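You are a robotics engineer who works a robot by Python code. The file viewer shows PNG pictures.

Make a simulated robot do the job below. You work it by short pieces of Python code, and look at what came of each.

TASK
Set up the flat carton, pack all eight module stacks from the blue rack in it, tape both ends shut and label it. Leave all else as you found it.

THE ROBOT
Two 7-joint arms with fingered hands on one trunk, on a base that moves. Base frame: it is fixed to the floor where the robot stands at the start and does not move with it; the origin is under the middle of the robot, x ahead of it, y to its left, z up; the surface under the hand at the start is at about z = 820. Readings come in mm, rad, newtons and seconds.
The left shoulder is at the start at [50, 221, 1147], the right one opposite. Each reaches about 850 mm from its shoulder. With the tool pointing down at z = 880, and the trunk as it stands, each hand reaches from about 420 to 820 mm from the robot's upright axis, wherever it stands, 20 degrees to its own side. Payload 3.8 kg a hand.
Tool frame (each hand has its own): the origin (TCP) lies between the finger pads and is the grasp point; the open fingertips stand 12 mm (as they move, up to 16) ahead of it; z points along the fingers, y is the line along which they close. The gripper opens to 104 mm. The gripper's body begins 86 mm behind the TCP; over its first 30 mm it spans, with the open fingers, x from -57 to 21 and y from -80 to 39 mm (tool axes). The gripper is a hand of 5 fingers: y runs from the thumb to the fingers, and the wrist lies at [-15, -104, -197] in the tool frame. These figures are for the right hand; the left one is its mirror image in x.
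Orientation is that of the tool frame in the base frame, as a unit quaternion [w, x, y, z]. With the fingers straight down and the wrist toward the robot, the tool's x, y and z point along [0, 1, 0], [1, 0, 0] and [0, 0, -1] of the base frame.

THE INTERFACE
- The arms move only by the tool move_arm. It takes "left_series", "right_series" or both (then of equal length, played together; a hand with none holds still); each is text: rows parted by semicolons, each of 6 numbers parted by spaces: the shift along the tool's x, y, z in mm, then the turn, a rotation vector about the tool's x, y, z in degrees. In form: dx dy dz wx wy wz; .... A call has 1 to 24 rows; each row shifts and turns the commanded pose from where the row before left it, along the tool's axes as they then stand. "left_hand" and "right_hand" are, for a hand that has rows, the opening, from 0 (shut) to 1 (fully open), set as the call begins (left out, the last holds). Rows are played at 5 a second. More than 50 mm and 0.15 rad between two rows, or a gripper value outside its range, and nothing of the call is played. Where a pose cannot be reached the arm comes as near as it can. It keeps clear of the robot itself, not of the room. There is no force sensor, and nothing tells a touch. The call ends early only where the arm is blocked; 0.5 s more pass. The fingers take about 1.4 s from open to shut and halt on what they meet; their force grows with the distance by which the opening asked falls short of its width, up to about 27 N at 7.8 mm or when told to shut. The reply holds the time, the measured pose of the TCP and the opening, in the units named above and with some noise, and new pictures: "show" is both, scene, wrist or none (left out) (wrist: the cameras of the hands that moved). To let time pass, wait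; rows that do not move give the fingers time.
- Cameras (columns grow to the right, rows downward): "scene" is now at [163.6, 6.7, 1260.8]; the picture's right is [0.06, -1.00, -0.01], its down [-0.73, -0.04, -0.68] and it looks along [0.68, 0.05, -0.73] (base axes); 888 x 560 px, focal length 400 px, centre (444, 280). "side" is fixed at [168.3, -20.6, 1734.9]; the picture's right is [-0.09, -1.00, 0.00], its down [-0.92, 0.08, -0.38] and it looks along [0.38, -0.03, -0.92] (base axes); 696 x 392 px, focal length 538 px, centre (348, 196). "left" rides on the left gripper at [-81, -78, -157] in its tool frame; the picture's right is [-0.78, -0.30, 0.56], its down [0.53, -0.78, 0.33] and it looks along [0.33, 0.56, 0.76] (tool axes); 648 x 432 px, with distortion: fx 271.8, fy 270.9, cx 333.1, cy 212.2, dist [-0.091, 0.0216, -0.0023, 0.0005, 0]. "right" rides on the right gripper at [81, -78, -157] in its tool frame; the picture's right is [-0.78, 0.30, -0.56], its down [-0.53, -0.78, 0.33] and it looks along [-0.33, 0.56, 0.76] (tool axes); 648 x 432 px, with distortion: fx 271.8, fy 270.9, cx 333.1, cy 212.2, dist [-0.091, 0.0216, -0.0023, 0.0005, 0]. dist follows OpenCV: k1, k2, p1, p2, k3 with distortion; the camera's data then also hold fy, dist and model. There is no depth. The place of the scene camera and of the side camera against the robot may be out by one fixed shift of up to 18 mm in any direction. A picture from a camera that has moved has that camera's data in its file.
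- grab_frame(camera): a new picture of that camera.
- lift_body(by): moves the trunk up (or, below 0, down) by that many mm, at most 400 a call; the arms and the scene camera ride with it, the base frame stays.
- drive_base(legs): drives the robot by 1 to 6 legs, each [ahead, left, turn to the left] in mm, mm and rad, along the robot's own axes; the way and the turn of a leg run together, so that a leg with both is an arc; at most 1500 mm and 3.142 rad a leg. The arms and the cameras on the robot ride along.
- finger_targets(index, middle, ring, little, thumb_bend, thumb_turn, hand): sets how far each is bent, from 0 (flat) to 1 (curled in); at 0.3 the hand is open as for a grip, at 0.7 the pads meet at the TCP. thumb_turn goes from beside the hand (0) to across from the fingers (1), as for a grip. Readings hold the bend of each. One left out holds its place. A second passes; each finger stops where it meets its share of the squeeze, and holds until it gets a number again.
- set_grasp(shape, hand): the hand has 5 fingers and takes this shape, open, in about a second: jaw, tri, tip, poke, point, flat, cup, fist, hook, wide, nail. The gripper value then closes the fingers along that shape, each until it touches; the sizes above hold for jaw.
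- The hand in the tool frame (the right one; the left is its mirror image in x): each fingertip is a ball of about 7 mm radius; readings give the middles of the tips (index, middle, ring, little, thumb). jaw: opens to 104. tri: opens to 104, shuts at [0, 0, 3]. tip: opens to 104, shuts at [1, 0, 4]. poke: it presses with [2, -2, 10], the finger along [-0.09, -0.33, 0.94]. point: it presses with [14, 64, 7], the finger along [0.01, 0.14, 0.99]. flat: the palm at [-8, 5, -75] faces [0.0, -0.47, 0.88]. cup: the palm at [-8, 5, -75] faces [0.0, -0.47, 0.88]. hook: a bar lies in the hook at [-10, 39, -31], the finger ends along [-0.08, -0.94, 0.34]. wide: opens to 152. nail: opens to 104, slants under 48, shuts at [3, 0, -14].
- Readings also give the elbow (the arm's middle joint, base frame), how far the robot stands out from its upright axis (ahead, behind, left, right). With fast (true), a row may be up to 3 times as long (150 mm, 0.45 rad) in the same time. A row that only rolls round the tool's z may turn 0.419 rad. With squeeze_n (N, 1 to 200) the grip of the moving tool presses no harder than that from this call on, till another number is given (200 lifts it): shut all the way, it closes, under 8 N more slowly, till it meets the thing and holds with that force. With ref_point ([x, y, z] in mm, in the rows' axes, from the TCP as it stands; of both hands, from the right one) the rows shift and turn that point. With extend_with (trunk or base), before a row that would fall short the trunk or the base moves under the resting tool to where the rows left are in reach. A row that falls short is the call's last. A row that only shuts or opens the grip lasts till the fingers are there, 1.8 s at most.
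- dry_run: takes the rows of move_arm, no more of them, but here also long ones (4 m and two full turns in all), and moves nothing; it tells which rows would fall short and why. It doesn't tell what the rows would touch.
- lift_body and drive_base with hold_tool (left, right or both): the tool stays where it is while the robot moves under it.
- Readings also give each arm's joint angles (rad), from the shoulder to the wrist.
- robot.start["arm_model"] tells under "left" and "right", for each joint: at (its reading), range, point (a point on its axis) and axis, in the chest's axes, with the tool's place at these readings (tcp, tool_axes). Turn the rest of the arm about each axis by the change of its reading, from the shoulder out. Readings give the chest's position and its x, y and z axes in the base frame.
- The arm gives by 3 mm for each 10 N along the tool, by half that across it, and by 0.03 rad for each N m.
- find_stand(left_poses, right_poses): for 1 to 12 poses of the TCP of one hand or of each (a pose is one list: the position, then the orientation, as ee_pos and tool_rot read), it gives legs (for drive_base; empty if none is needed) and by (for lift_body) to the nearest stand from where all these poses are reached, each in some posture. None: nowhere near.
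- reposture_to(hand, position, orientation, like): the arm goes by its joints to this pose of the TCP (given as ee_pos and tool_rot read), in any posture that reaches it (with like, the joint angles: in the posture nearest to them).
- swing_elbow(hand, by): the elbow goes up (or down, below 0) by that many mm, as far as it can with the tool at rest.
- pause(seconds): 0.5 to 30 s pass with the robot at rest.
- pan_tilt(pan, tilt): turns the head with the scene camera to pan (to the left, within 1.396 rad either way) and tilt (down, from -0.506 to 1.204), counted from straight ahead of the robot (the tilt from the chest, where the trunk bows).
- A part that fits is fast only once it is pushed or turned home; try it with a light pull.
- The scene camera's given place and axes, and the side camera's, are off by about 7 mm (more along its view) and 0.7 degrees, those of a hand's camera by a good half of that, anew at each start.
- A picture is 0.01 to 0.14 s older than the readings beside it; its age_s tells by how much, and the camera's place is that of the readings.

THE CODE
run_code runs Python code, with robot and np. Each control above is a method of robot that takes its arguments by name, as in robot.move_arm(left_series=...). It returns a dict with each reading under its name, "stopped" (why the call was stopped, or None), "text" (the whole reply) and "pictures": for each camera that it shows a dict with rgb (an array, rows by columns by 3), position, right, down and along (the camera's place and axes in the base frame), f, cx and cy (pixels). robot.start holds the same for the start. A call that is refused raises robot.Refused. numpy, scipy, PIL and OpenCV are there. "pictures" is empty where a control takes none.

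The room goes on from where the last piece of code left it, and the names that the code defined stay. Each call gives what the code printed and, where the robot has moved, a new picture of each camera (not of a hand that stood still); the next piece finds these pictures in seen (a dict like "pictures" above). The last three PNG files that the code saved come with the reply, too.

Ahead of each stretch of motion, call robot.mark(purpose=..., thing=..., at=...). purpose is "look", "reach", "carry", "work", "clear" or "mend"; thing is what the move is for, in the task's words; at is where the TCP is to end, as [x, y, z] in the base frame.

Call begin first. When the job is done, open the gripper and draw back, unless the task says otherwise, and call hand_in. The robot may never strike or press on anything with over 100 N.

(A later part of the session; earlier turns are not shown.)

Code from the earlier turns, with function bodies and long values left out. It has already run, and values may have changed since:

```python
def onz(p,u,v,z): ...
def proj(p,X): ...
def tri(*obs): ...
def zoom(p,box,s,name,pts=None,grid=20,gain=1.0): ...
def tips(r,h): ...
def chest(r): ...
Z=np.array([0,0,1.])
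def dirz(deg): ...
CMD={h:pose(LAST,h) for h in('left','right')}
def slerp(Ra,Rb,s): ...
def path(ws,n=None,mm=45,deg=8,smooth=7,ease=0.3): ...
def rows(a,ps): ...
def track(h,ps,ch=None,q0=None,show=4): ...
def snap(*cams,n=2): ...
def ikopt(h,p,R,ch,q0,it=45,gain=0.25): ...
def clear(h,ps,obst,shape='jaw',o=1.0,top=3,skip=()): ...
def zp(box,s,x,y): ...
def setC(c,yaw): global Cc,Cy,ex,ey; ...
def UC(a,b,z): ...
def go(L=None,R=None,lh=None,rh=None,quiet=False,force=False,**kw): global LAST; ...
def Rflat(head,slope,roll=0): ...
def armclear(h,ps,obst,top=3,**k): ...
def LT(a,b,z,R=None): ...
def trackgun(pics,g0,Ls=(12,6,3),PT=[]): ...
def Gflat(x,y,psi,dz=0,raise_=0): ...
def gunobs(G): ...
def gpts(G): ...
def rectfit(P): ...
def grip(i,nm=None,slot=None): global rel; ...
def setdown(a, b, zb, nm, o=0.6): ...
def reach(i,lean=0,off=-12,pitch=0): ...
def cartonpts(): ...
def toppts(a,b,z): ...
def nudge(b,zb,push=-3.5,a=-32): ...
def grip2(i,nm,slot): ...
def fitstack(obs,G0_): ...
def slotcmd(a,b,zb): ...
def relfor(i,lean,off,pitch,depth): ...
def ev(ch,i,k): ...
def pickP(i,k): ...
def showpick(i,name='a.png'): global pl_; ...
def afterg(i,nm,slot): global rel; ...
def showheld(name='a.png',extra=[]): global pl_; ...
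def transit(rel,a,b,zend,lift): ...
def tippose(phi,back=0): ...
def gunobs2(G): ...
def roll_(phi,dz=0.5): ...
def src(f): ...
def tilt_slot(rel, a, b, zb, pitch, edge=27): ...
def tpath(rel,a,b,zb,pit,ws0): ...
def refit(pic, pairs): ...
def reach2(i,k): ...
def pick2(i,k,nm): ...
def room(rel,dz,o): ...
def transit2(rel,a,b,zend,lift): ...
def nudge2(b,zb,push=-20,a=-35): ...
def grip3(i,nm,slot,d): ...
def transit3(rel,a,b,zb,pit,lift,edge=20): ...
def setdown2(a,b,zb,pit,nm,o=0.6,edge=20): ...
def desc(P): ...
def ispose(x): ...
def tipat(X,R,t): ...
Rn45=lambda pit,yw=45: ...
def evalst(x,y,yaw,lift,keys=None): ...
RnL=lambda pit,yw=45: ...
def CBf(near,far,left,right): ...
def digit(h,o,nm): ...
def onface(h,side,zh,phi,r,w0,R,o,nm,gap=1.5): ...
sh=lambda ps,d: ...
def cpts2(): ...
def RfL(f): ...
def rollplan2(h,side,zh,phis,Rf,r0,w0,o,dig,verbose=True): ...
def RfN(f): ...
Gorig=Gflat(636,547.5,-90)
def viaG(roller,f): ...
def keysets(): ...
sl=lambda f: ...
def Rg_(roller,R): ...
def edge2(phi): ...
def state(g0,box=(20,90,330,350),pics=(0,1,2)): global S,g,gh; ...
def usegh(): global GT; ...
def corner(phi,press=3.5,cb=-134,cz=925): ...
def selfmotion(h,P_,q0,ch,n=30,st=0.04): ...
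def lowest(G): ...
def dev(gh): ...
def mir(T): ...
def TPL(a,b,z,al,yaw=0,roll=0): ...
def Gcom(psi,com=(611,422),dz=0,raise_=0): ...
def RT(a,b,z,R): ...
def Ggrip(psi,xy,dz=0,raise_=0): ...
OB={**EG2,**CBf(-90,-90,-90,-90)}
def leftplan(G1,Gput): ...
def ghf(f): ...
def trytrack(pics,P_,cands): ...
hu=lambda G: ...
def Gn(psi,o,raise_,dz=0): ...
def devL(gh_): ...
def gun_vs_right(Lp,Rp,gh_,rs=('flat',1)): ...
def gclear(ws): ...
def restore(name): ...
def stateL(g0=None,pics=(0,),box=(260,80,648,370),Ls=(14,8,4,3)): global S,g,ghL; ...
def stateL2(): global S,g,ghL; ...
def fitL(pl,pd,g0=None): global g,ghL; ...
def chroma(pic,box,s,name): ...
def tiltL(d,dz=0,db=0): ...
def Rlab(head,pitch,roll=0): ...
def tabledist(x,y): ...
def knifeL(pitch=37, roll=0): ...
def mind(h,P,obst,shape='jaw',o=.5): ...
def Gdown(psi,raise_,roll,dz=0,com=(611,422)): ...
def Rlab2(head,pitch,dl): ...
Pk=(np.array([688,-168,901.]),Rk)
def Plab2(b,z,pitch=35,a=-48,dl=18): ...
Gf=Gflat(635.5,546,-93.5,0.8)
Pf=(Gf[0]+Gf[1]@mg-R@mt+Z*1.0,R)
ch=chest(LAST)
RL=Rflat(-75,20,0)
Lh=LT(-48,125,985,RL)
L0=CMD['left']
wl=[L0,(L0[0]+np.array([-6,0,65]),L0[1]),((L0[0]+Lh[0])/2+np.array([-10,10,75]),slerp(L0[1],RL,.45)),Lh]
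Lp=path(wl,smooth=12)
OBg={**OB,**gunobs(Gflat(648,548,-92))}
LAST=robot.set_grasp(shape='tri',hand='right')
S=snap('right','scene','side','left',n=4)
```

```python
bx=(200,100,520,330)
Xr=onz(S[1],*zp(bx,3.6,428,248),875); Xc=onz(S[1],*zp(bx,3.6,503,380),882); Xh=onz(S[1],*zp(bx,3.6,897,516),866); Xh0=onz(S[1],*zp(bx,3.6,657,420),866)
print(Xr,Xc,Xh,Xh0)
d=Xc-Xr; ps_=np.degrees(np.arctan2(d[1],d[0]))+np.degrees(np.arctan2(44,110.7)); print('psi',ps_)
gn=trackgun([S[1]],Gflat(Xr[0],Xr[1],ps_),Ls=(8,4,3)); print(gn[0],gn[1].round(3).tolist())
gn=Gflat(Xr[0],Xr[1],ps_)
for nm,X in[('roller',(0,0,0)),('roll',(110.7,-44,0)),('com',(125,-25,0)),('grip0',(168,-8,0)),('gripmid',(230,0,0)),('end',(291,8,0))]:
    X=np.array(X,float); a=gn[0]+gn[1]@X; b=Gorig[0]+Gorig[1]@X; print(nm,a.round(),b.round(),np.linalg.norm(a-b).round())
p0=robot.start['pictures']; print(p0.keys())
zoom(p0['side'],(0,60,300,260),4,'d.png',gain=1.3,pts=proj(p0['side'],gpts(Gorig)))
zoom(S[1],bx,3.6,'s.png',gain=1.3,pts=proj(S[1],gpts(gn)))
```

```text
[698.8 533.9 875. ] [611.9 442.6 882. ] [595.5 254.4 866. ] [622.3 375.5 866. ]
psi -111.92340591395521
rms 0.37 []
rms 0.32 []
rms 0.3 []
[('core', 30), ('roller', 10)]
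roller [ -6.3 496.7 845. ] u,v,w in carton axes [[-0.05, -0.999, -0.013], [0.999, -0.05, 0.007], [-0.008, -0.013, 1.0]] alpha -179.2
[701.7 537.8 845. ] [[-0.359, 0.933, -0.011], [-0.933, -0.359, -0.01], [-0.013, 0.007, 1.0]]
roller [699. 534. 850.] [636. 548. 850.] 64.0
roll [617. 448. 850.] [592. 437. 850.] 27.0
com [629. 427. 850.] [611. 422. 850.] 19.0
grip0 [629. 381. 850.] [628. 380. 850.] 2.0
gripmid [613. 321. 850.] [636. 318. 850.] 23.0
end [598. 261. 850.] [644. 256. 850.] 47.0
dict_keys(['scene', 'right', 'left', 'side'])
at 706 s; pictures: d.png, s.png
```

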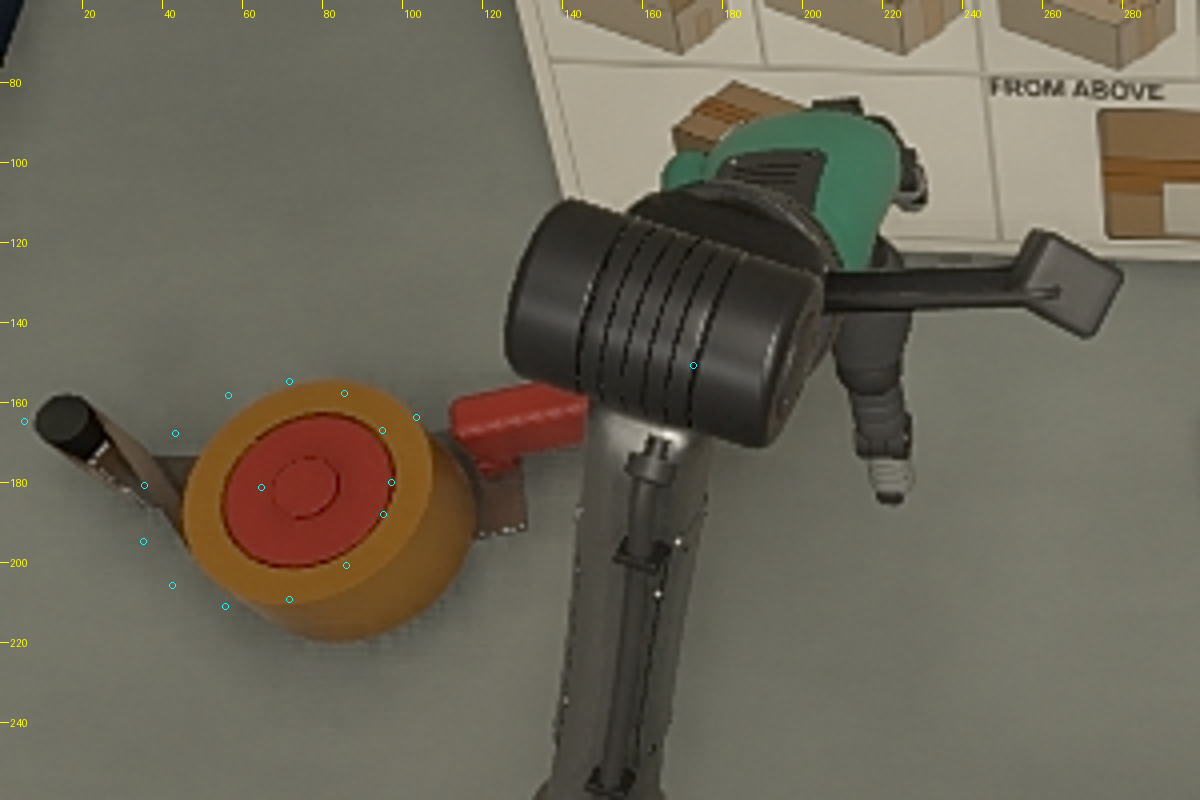

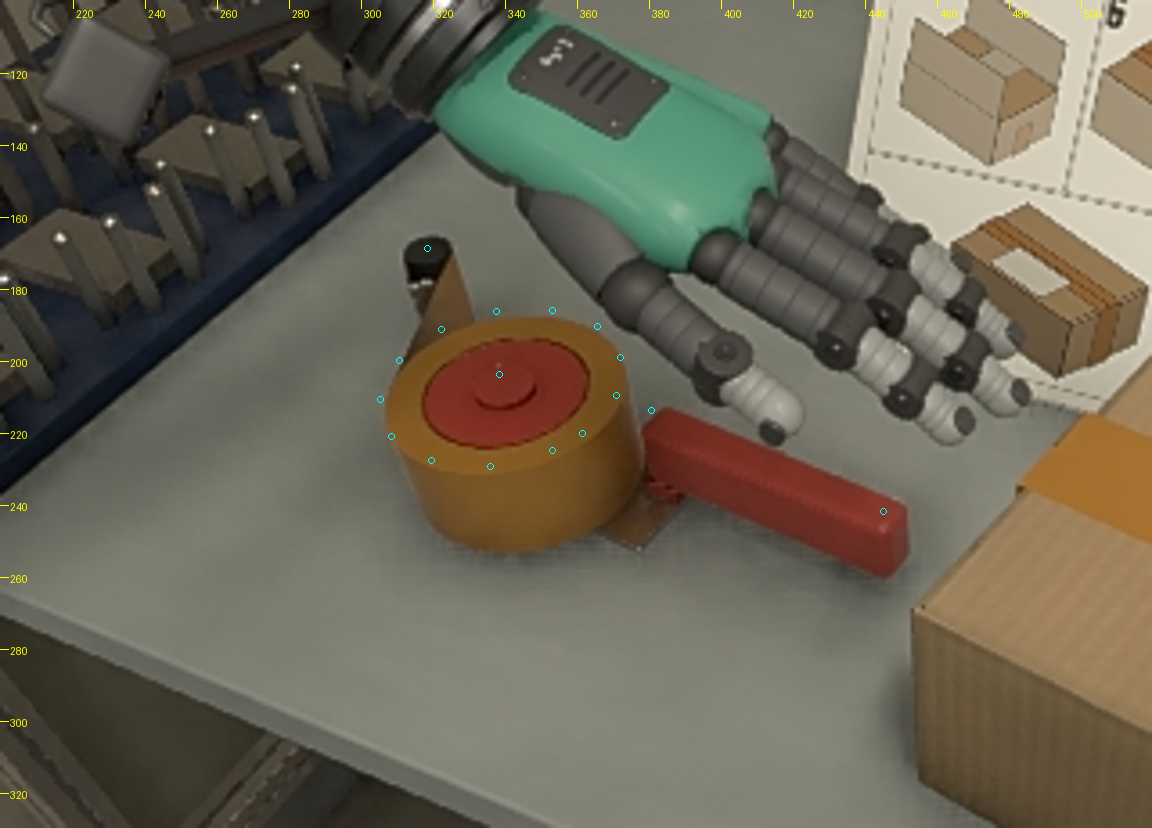

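```python
br=(220,200,400,380); bs=(160,20,460,130)
for nm,r_,s_ in[('nl',(297,433),(1041,406)),('fl',(383,296),(1044,170)),('fr',(726,437),(1229,177))]:
    print(nm,tri((S[0],*zp(br,6,*r_)),(S[2],*zp(bs,4.5,*s_))))
print('nr',onz(S[2],*zp(bs,4.5,1232,413),896))
# bar end and dispenser corners
print('bar',tri((S[0],*zp(br,6,246,372)),(S[2],*zp(bs,4.5,1013,353))))
print('disp tl',tri((S[0],*zp(br,6,203,345)),(S[2],*zp(bs,4.5,995,335))))
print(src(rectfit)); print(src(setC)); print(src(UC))
cs=[UC(a,b,925) for a,b in[(-92,-134.5),(-92,134.5),(92,134.5),(92,-134.5)]]
zoom(S[2],(180,100,400,275),5.5,'d.png',gain=1.4,pts=proj(S[2],cs))
zoom(S[1],(440,170,840,430),3.3,'s.png',gain=1.3,pts=proj(S[1],cs))
```

```text
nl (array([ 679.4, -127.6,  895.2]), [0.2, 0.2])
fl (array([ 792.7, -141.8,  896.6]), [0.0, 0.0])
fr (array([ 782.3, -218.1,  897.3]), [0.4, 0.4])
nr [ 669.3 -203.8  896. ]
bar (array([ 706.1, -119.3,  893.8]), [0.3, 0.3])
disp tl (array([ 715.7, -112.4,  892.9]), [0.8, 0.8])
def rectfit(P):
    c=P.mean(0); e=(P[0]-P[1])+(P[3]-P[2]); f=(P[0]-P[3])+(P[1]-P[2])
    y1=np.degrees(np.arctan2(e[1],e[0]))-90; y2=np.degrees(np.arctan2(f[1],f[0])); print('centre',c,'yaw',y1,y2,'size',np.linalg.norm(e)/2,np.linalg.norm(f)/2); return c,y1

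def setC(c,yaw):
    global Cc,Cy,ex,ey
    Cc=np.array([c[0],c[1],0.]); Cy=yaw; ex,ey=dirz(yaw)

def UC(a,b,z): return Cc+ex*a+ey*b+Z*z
at 706 s; pictures: d.png, s.png
```

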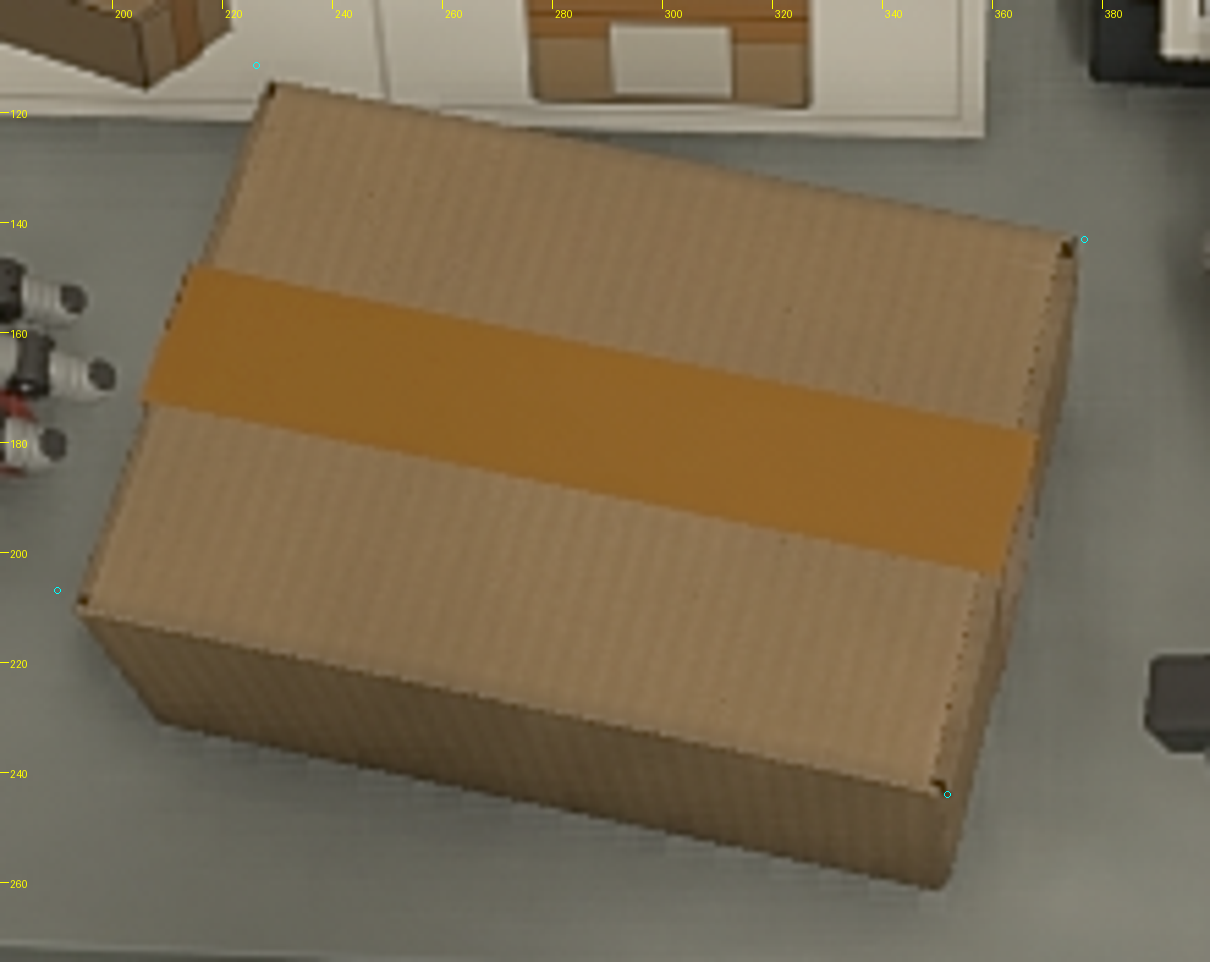

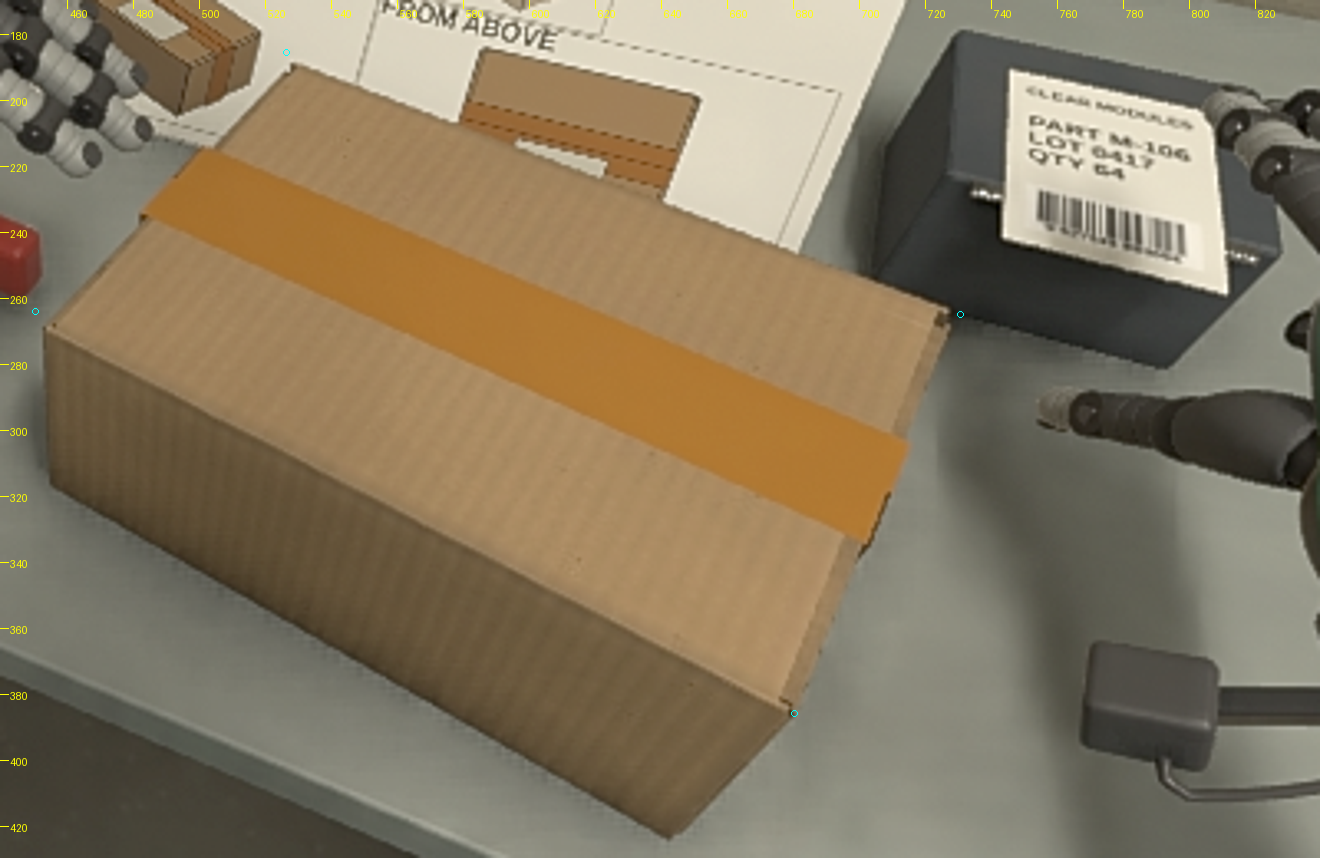

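```python
bs=(180,100,400,275); bc=(440,170,840,430)
P_=np.array([tri((S[2],*zp(bs,5.5,*a)),(S[1],*zp(bc,3.3,*b)))[0] for a,b in[((270,82),(293,64)),((1076,239),(951,313)),((946,796),(793,712)),((78,608),(45,327))]]); print(P_.round(1))
P2_=np.array([onz(S[2],*zp(bs,5.5,*a),924) for a in[(270,82),(1076,239),(946,796),(78,608)]]); c_,y_=rectfit(P2_)
P3_=np.array([onz(S[1],*zp(bc,3.3,*a),924) for a in[(293,64),(951,313),(793,712),(45,327)]]); c3,y3=rectfit(P3_)
setC((c_+c3)/2,(y_+y3)/2); print(Cc,Cy)
dlab=dirz(-7.3)[0]; E0=np.array([674.4,-165.7,0])
Rk=Rlab2(-7.3,33,18); Pk=(E0+dlab*13+Z*899.3-Rk[:,2]*3,Rk); print(desc(Pk))
robot.mark(purpose='reach',thing='label',at=[float(x) for x in Pk[0].round()])
Rp=path([CMD['right'],(Pk[0]-dlab*28+Z*2,Rk),Pk],n=7,smooth=12)
print([p[0].round().tolist() for p in Rp])
go(R=Rp,rh=0.36)
print(LAST['right_fingertips'],[ (np.round((t-E0)@dlab,1),np.round((t-E0)@dirz(-7.3)[1],1),round(t[2],1)) for t in tips(LAST,'right')])
S=snap('right','scene','side',n=3)
zoom(S[0],(200,170,420,370),5,'r.png',gain=1.8,grid=10)
zoom(S[1],(700,160,888,310),6,'s.png',gain=1.3)
```

```text
[[675.9 158.8 924.1]
 [598.6 -89.9 924.5]
 [422.6 -34.4 926. ]
 [501.1 214.5 924.9]]
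centre [549.8  62.3 924. ] yaw -17.32868946556185 -17.560935302208886 size 260.9080874413791 183.78858158514754
centre [550.3  62.1 924. ] yaw -17.21121140052898 -17.700454709543493 size 261.195873348927 183.20121459515371
[550.1  62.2   0. ] -17.269950433045416
p=[685.0, -168.0, 901.0] y=[0.54, -0.07, 0.84] z=[0.83, 0.21, -0.52]
[[639.0, -162.0, 919.0], [645.0, -163.0, 913.0], [653.0, -164.0, 909.0], [662.0, -165.0, 905.0], [670.0, -166.0, 902.0], [678.0, -167.0, 901.0], [685.0, -168.0, 901.0]]
left [542.3 301.2 949.1] err [ 1.1  1.  -0.6] 0.3deg w 96.1 q [1.48, 1.19, -1.5, 1.58, -0.86, 1.23, 1.77] elb [257.0, 543.0, 1167.0]
right [ 684.7 -167.6  901.4] err [-0.1  0.4  0.5] 0.3deg w 36.1 q [0.18, 0.33, -0.16, 1.62, -0.42, 0.01, 0.93] elb [137.0, -245.0, 914.0]
t 707.7 stopped None chest [60.2, 69.2, 1191.9] base [62.7, 72.8, -0.049]
[[8.8, 25.9, 4.0], [-9.5, 25.7, 3.2], [-24.6, -7.5, -55.7], [-36.7, -7.9, -61.6], [0.0, -26.1, 2.3]] [(np.float64(25.4), np.float64(9.1), np.float64(922.5)), (np.float64(29.5), np.float64(-8.5), np.float64(919.7)), (np.float64(-31.5), np.float64(-41.4), np.float64(919.8)), (np.float64(-33.2), np.float64(-54.7), np.float64(920.5)), (np.float64(-1.9), np.float64(0.0), np.float64(878.3))]
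at 708 s; pictures: scene, right, side, r.png, s.png
```

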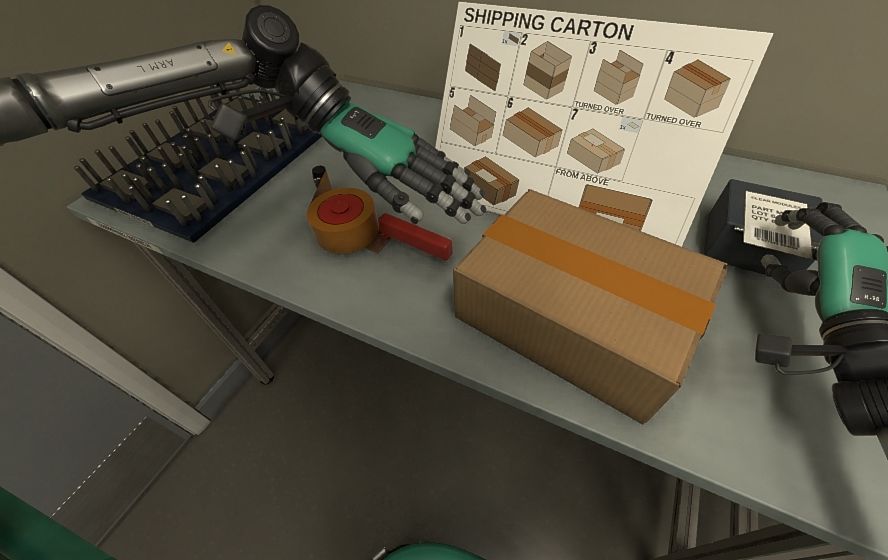

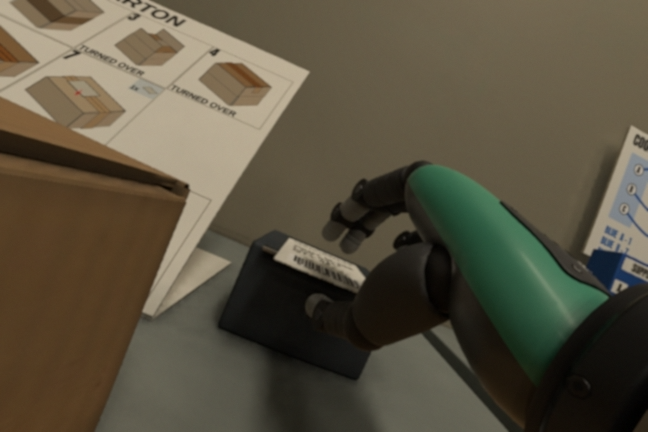

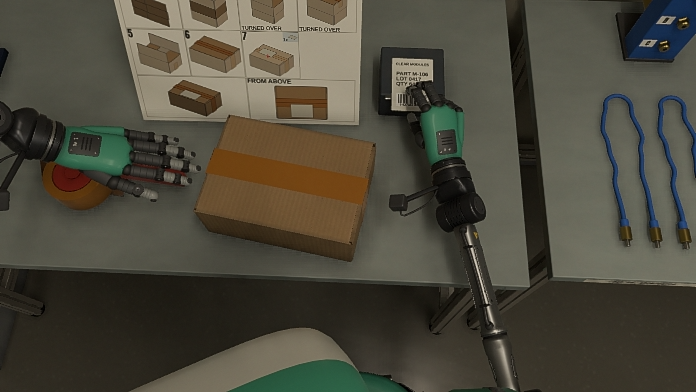

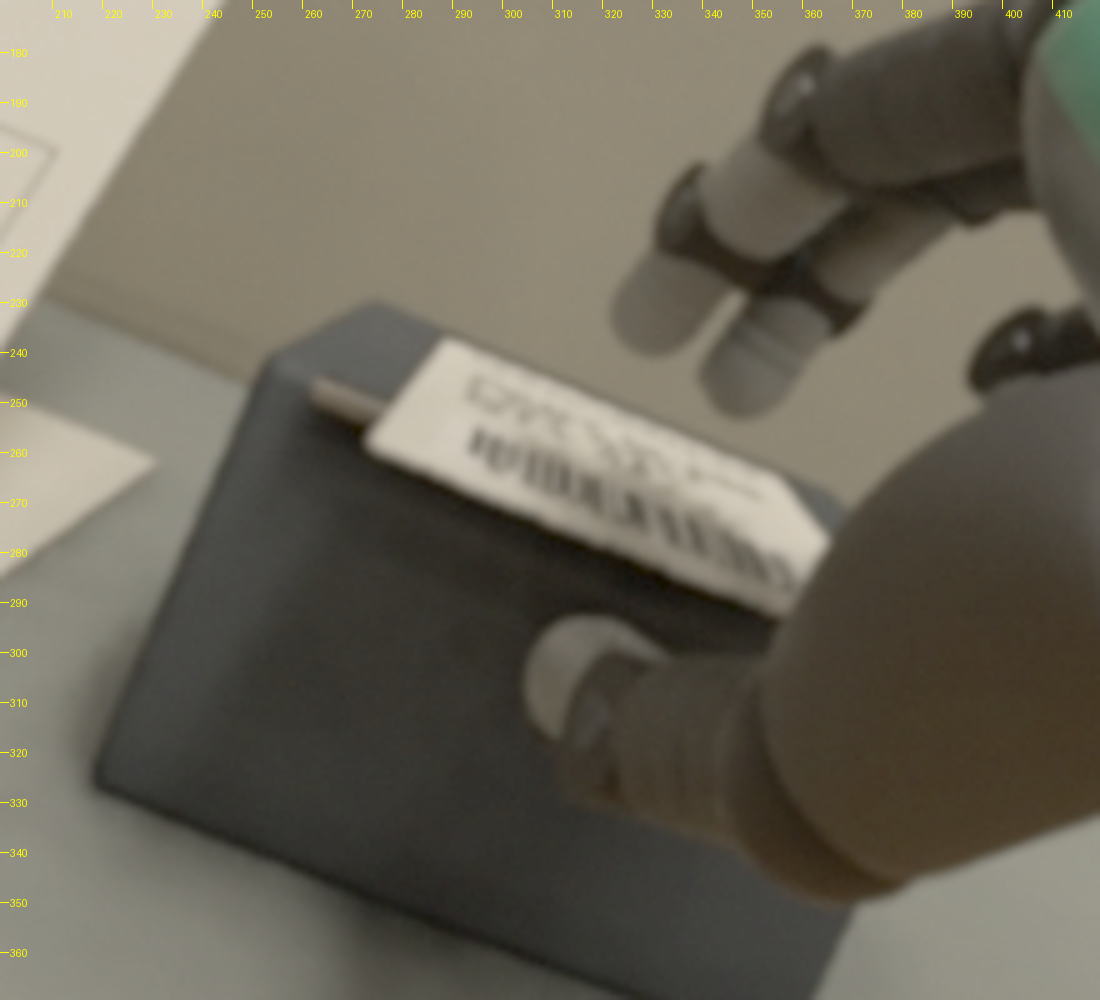

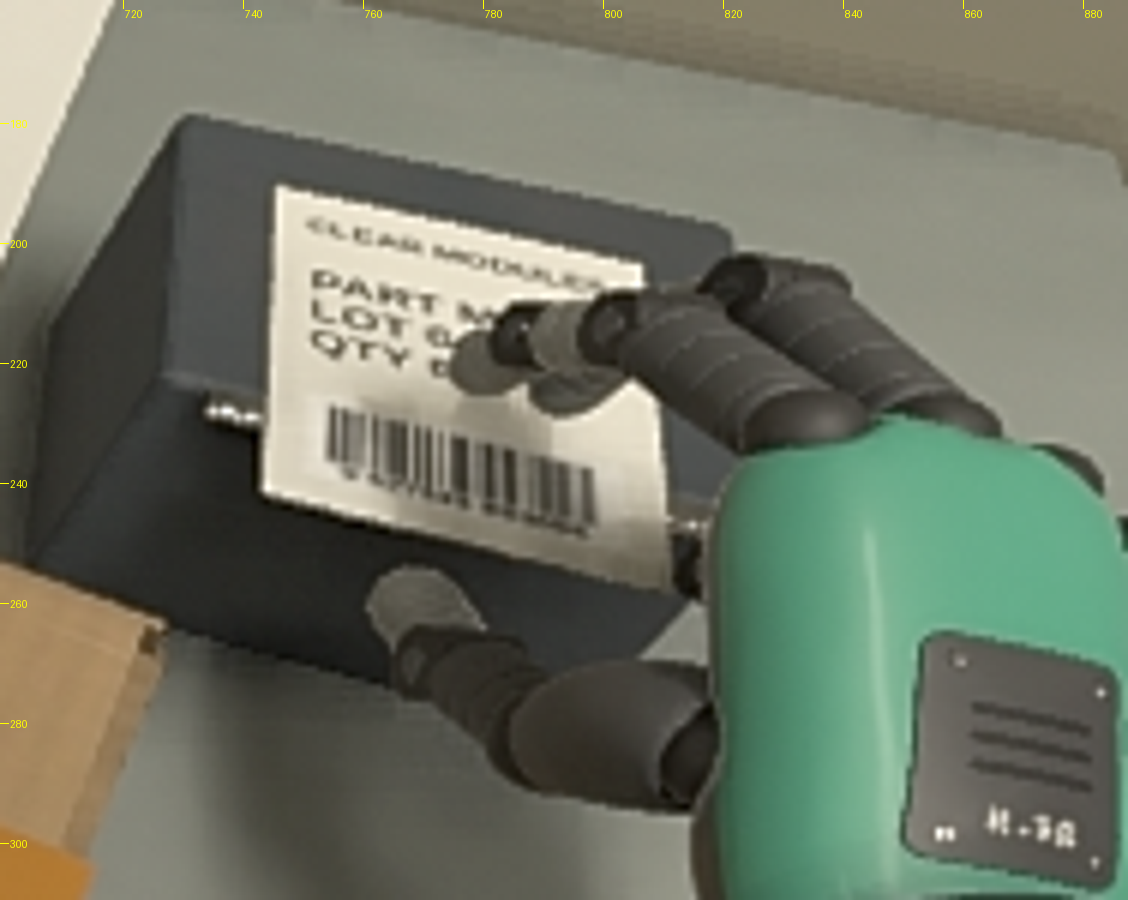

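```python
go(R=[CMD['right']],rh=0.0,squeeze_n=12)
print(LAST['right_bend'],LAST['right_fingertips'],[ (np.round((t-E0)@dlab,1),np.round((t-E0)@dirz(-7.3)[1],1),round(t[2],1)) for t in tips(LAST,'right')])
S=snap('right','scene','side',n=3)
zoom(S[0],(200,170,420,370),5,'r.png',gain=1.8,grid=10)
zoom(S[1],(700,160,888,310),6,'s.png',gain=1.3)
```

```text
left [542.8 300.3 949.4] err [ 1.6  0.1 -0.3] 0.3deg w 96.1 q [1.48, 1.19, -1.5, 1.58, -0.86, 1.23, 1.77] elb [257.0, 543.0, 1167.0]
right [ 684.  -168.6  902.6] err [-0.8 -0.6  1.7] 0.4deg w 0.0 q [0.19, 0.33, -0.16, 1.62, -0.42, 0.01, 0.93] elb [138.0, -246.0, 912.0]
t 709.6 stopped None chest [60.2, 69.4, 1192.0] base [62.8, 72.8, -0.049]
[0.7, 0.69, 0.96, 0.98, 0.7, 1.0] [[9.2, 5.9, 2.2], [-9.1, 8.0, 4.0], [-24.8, -6.6, -58.2], [-36.2, -9.1, -64.0], [0.1, -4.9, 2.8]] [(np.float64(12.4), np.float64(7.8), np.float64(907.9)), (np.float64(19.8), np.float64(-9.0), np.float64(905.8)), (np.float64(-33.7), np.float64(-43.3), np.float64(923.0)), (np.float64(-36.6), np.float64(-55.9), np.float64(922.0)), (np.float64(9.5), np.float64(-0.7), np.float64(897.1))]
at 710 s; pictures: scene, right, side, r.png, s.png
```

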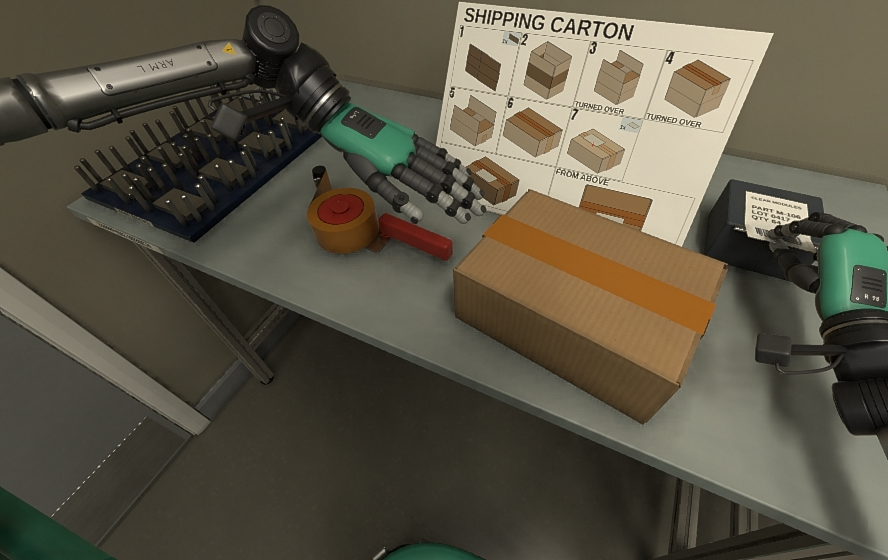

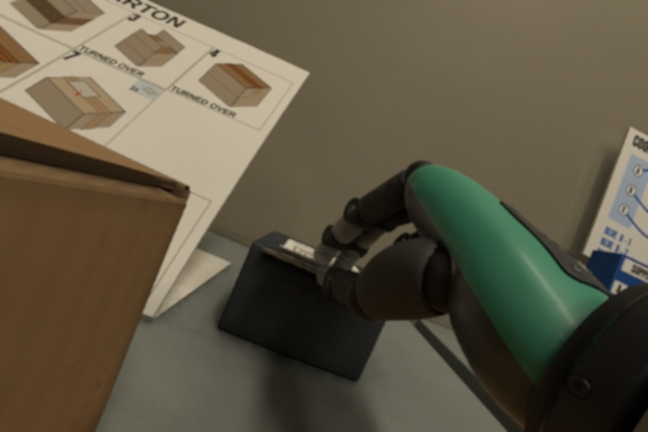

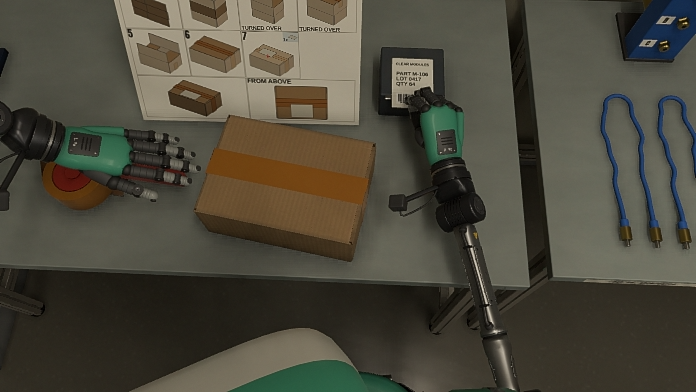

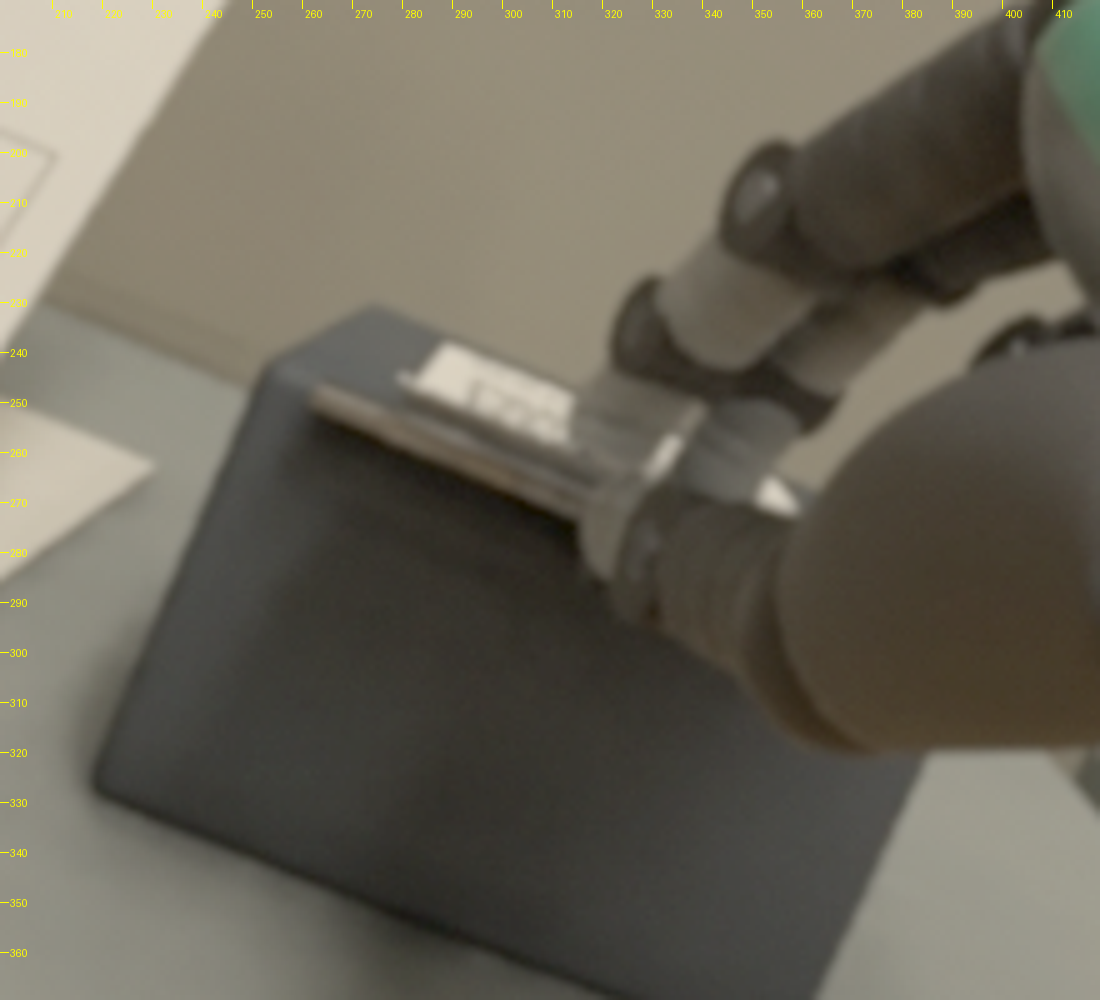

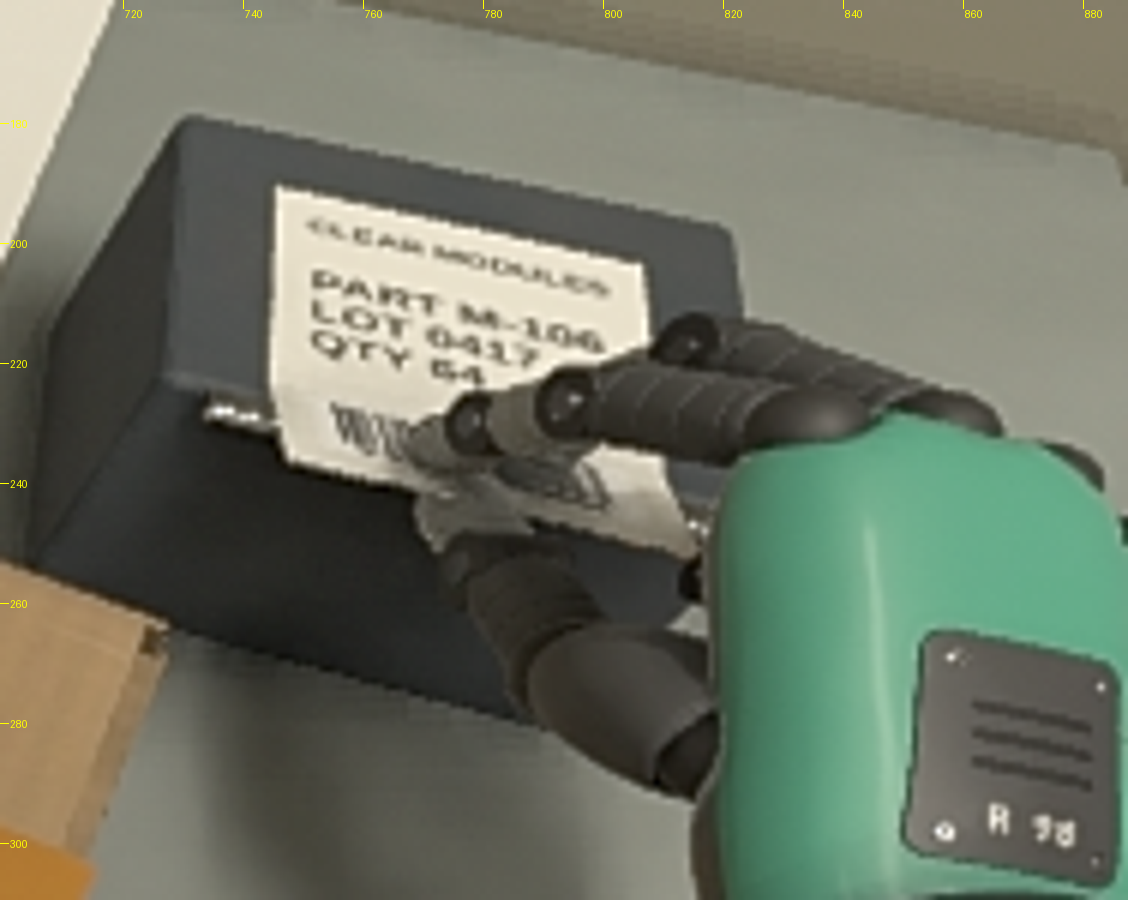

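```python
robot.mark(purpose='work',thing='label, peel it off the dispenser',at=[float(x) for x in (Pk[0]+Z*70+dlab*14).round()])
Rp=[(Pk[0]+Z*z_+dlab*f_,Rk) for z_,f_ in[(4,1.2),(10,3.2),(17,5.5),(24,8),(30,10)]]
go(R=Rp)
print(LAST['right_bend'],LAST['right_fingertips'],[ (np.round((t-E0)@dlab,1),np.round((t-E0)@dirz(-7.3)[1],1),round(t[2],1)) for t in tips(LAST,'right')])
S=snap('right','scene','side',n=3)
zoom(S[0],(200,170,420,370),5,'r.png',gain=1.8,grid=10)
zoom(S[1],(700,160,888,310),6,'s.png',gain=1.3)
```

```text
left [543.1 300.  949.3] err [ 1.9 -0.2 -0.4] 0.3deg w 96.1 q [1.48, 1.19, -1.5, 1.58, -0.86, 1.23, 1.77] elb [257.0, 543.0, 1167.0]
right [ 695.  -169.7  930.7] err [ 0.3 -0.5 -0.2] 0.3deg w 0.0 q [0.24, 0.4, -0.21, 1.66, -0.38, -0.07, 0.96] elb [152.0, -267.0, 924.0]
t 711.1 stopped None chest [60.5, 69.1, 1191.9] base [62.7, 72.8, -0.049]
[0.7, 0.7, 1.0, 1.0, 0.71, 1.0] [[9.2, 5.9, 2.2], [-6.8, 5.5, 3.2], [-24.4, -5.4, -65.3], [-36.9, -5.7, -70.8], [0.4, -4.3, 2.2]] [(np.float64(23.5), np.float64(8.1), np.float64(936.0)), (np.float64(28.3), np.float64(-6.8), np.float64(932.5)), (np.float64(-27.5), np.float64(-44.9), np.float64(956.1)), (np.float64(-28.7), np.float64(-58.5), np.float64(956.6)), (np.float64(20.2), np.float64(-0.3), np.float64(926.0))]
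at 711 s; pictures: scene, right, side, r.png, s.png
```

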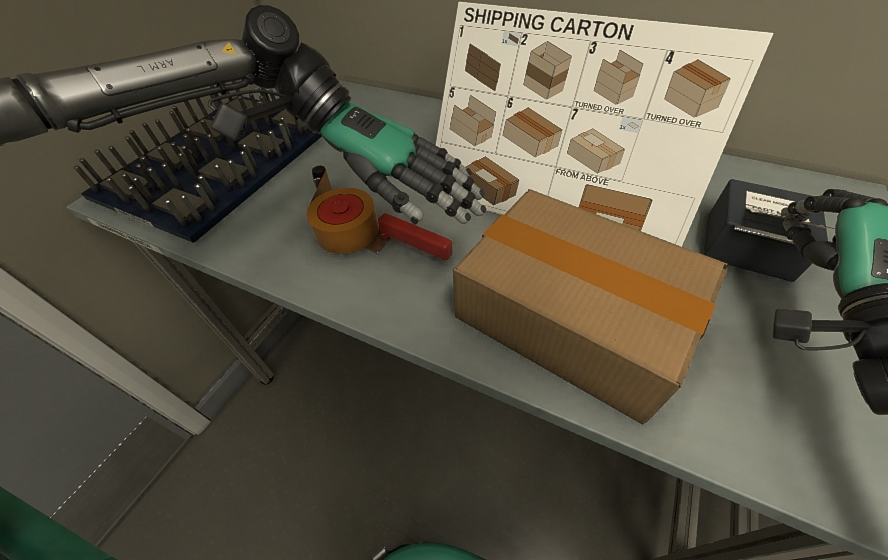

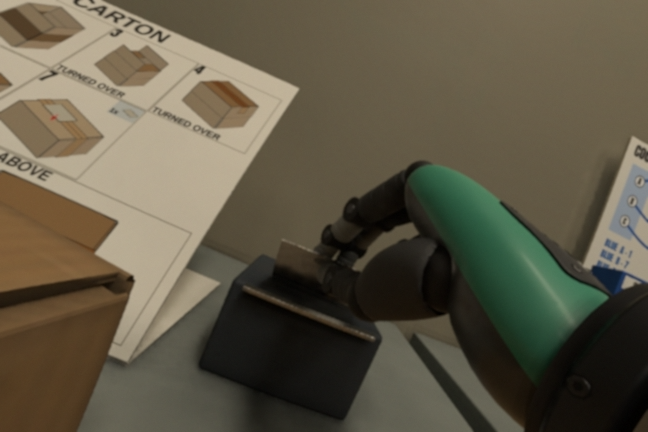

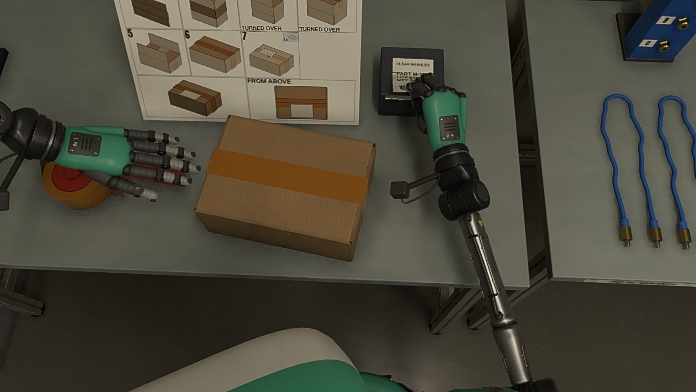

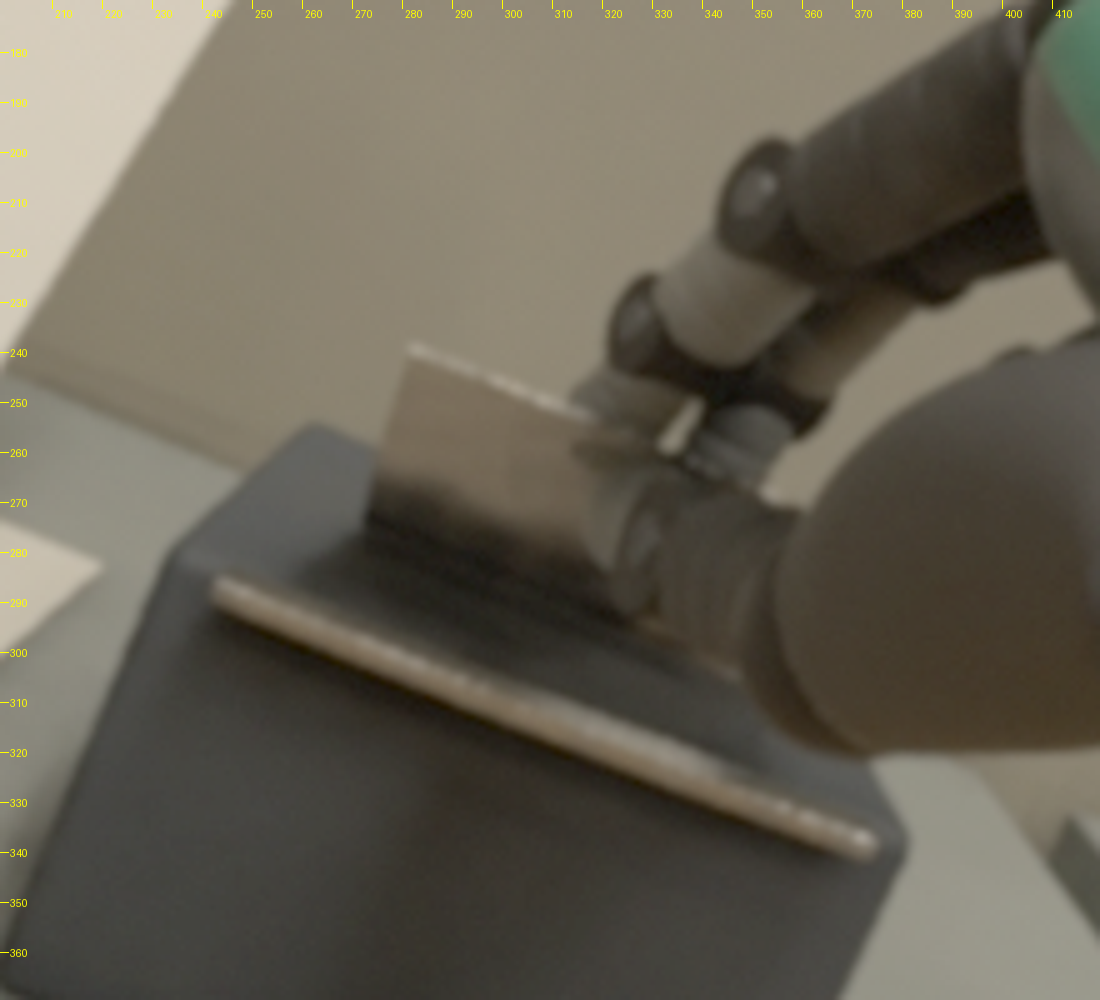

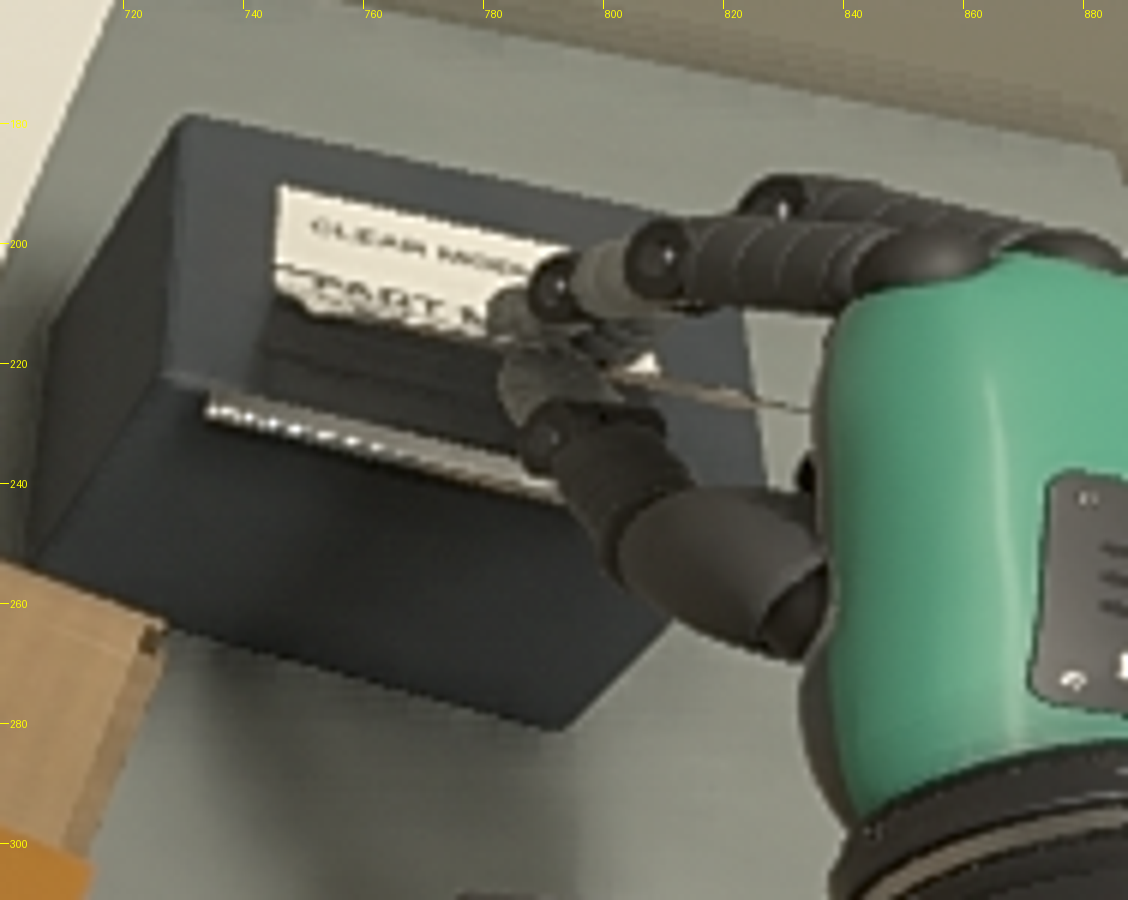

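```python
Rp=[(Pk[0]+Z*z_+dlab*f_,Rk) for z_,f_ in[(36,12),(44,14.5),(53,17),(63,19),(74,19),(85,16),(95,10)]]
go(R=Rp)
print(LAST['right_bend'],LAST['right_fingertips'])
S=snap('right','scene','side','left',n=3)
zoom(S[0],(200,170,420,370),5,'r.png',gain=1.8,grid=10)
zoom(S[1],(700,110,888,290),6,'s.png',gain=1.3)
zoom(S[2],(360,20,500,160),7,'d.png',gain=1.3)
```

```text
left [542.9 300.  949.2] err [ 1.7 -0.2 -0.5] 0.3deg w 96.1 q [1.48, 1.19, -1.5, 1.58, -0.86, 1.23, 1.77] elb [257.0, 543.0, 1167.0]
right [ 693.1 -168.9  997.8] err [-1.6  0.3  1.9] 0.3deg w 0.0 q [0.31, 0.56, -0.28, 1.81, -0.28, -0.26, 1.03] elb [163.0, -304.0, 950.0]
t 713.1 stopped None chest [60.0, 69.2, 1192.7] base [62.7, 72.8, -0.049]
[0.7, 0.7, 1.0, 1.0, 0.71, 1.0] [[9.2, 5.9, 2.2], [-6.8, 5.5, 3.2], [-24.4, -5.4, -65.3], [-36.9, -5.7, -70.8], [0.4, -4.3, 2.2]]
at 713 s; pictures: scene, right, side, r.png, s.png, d.png
```

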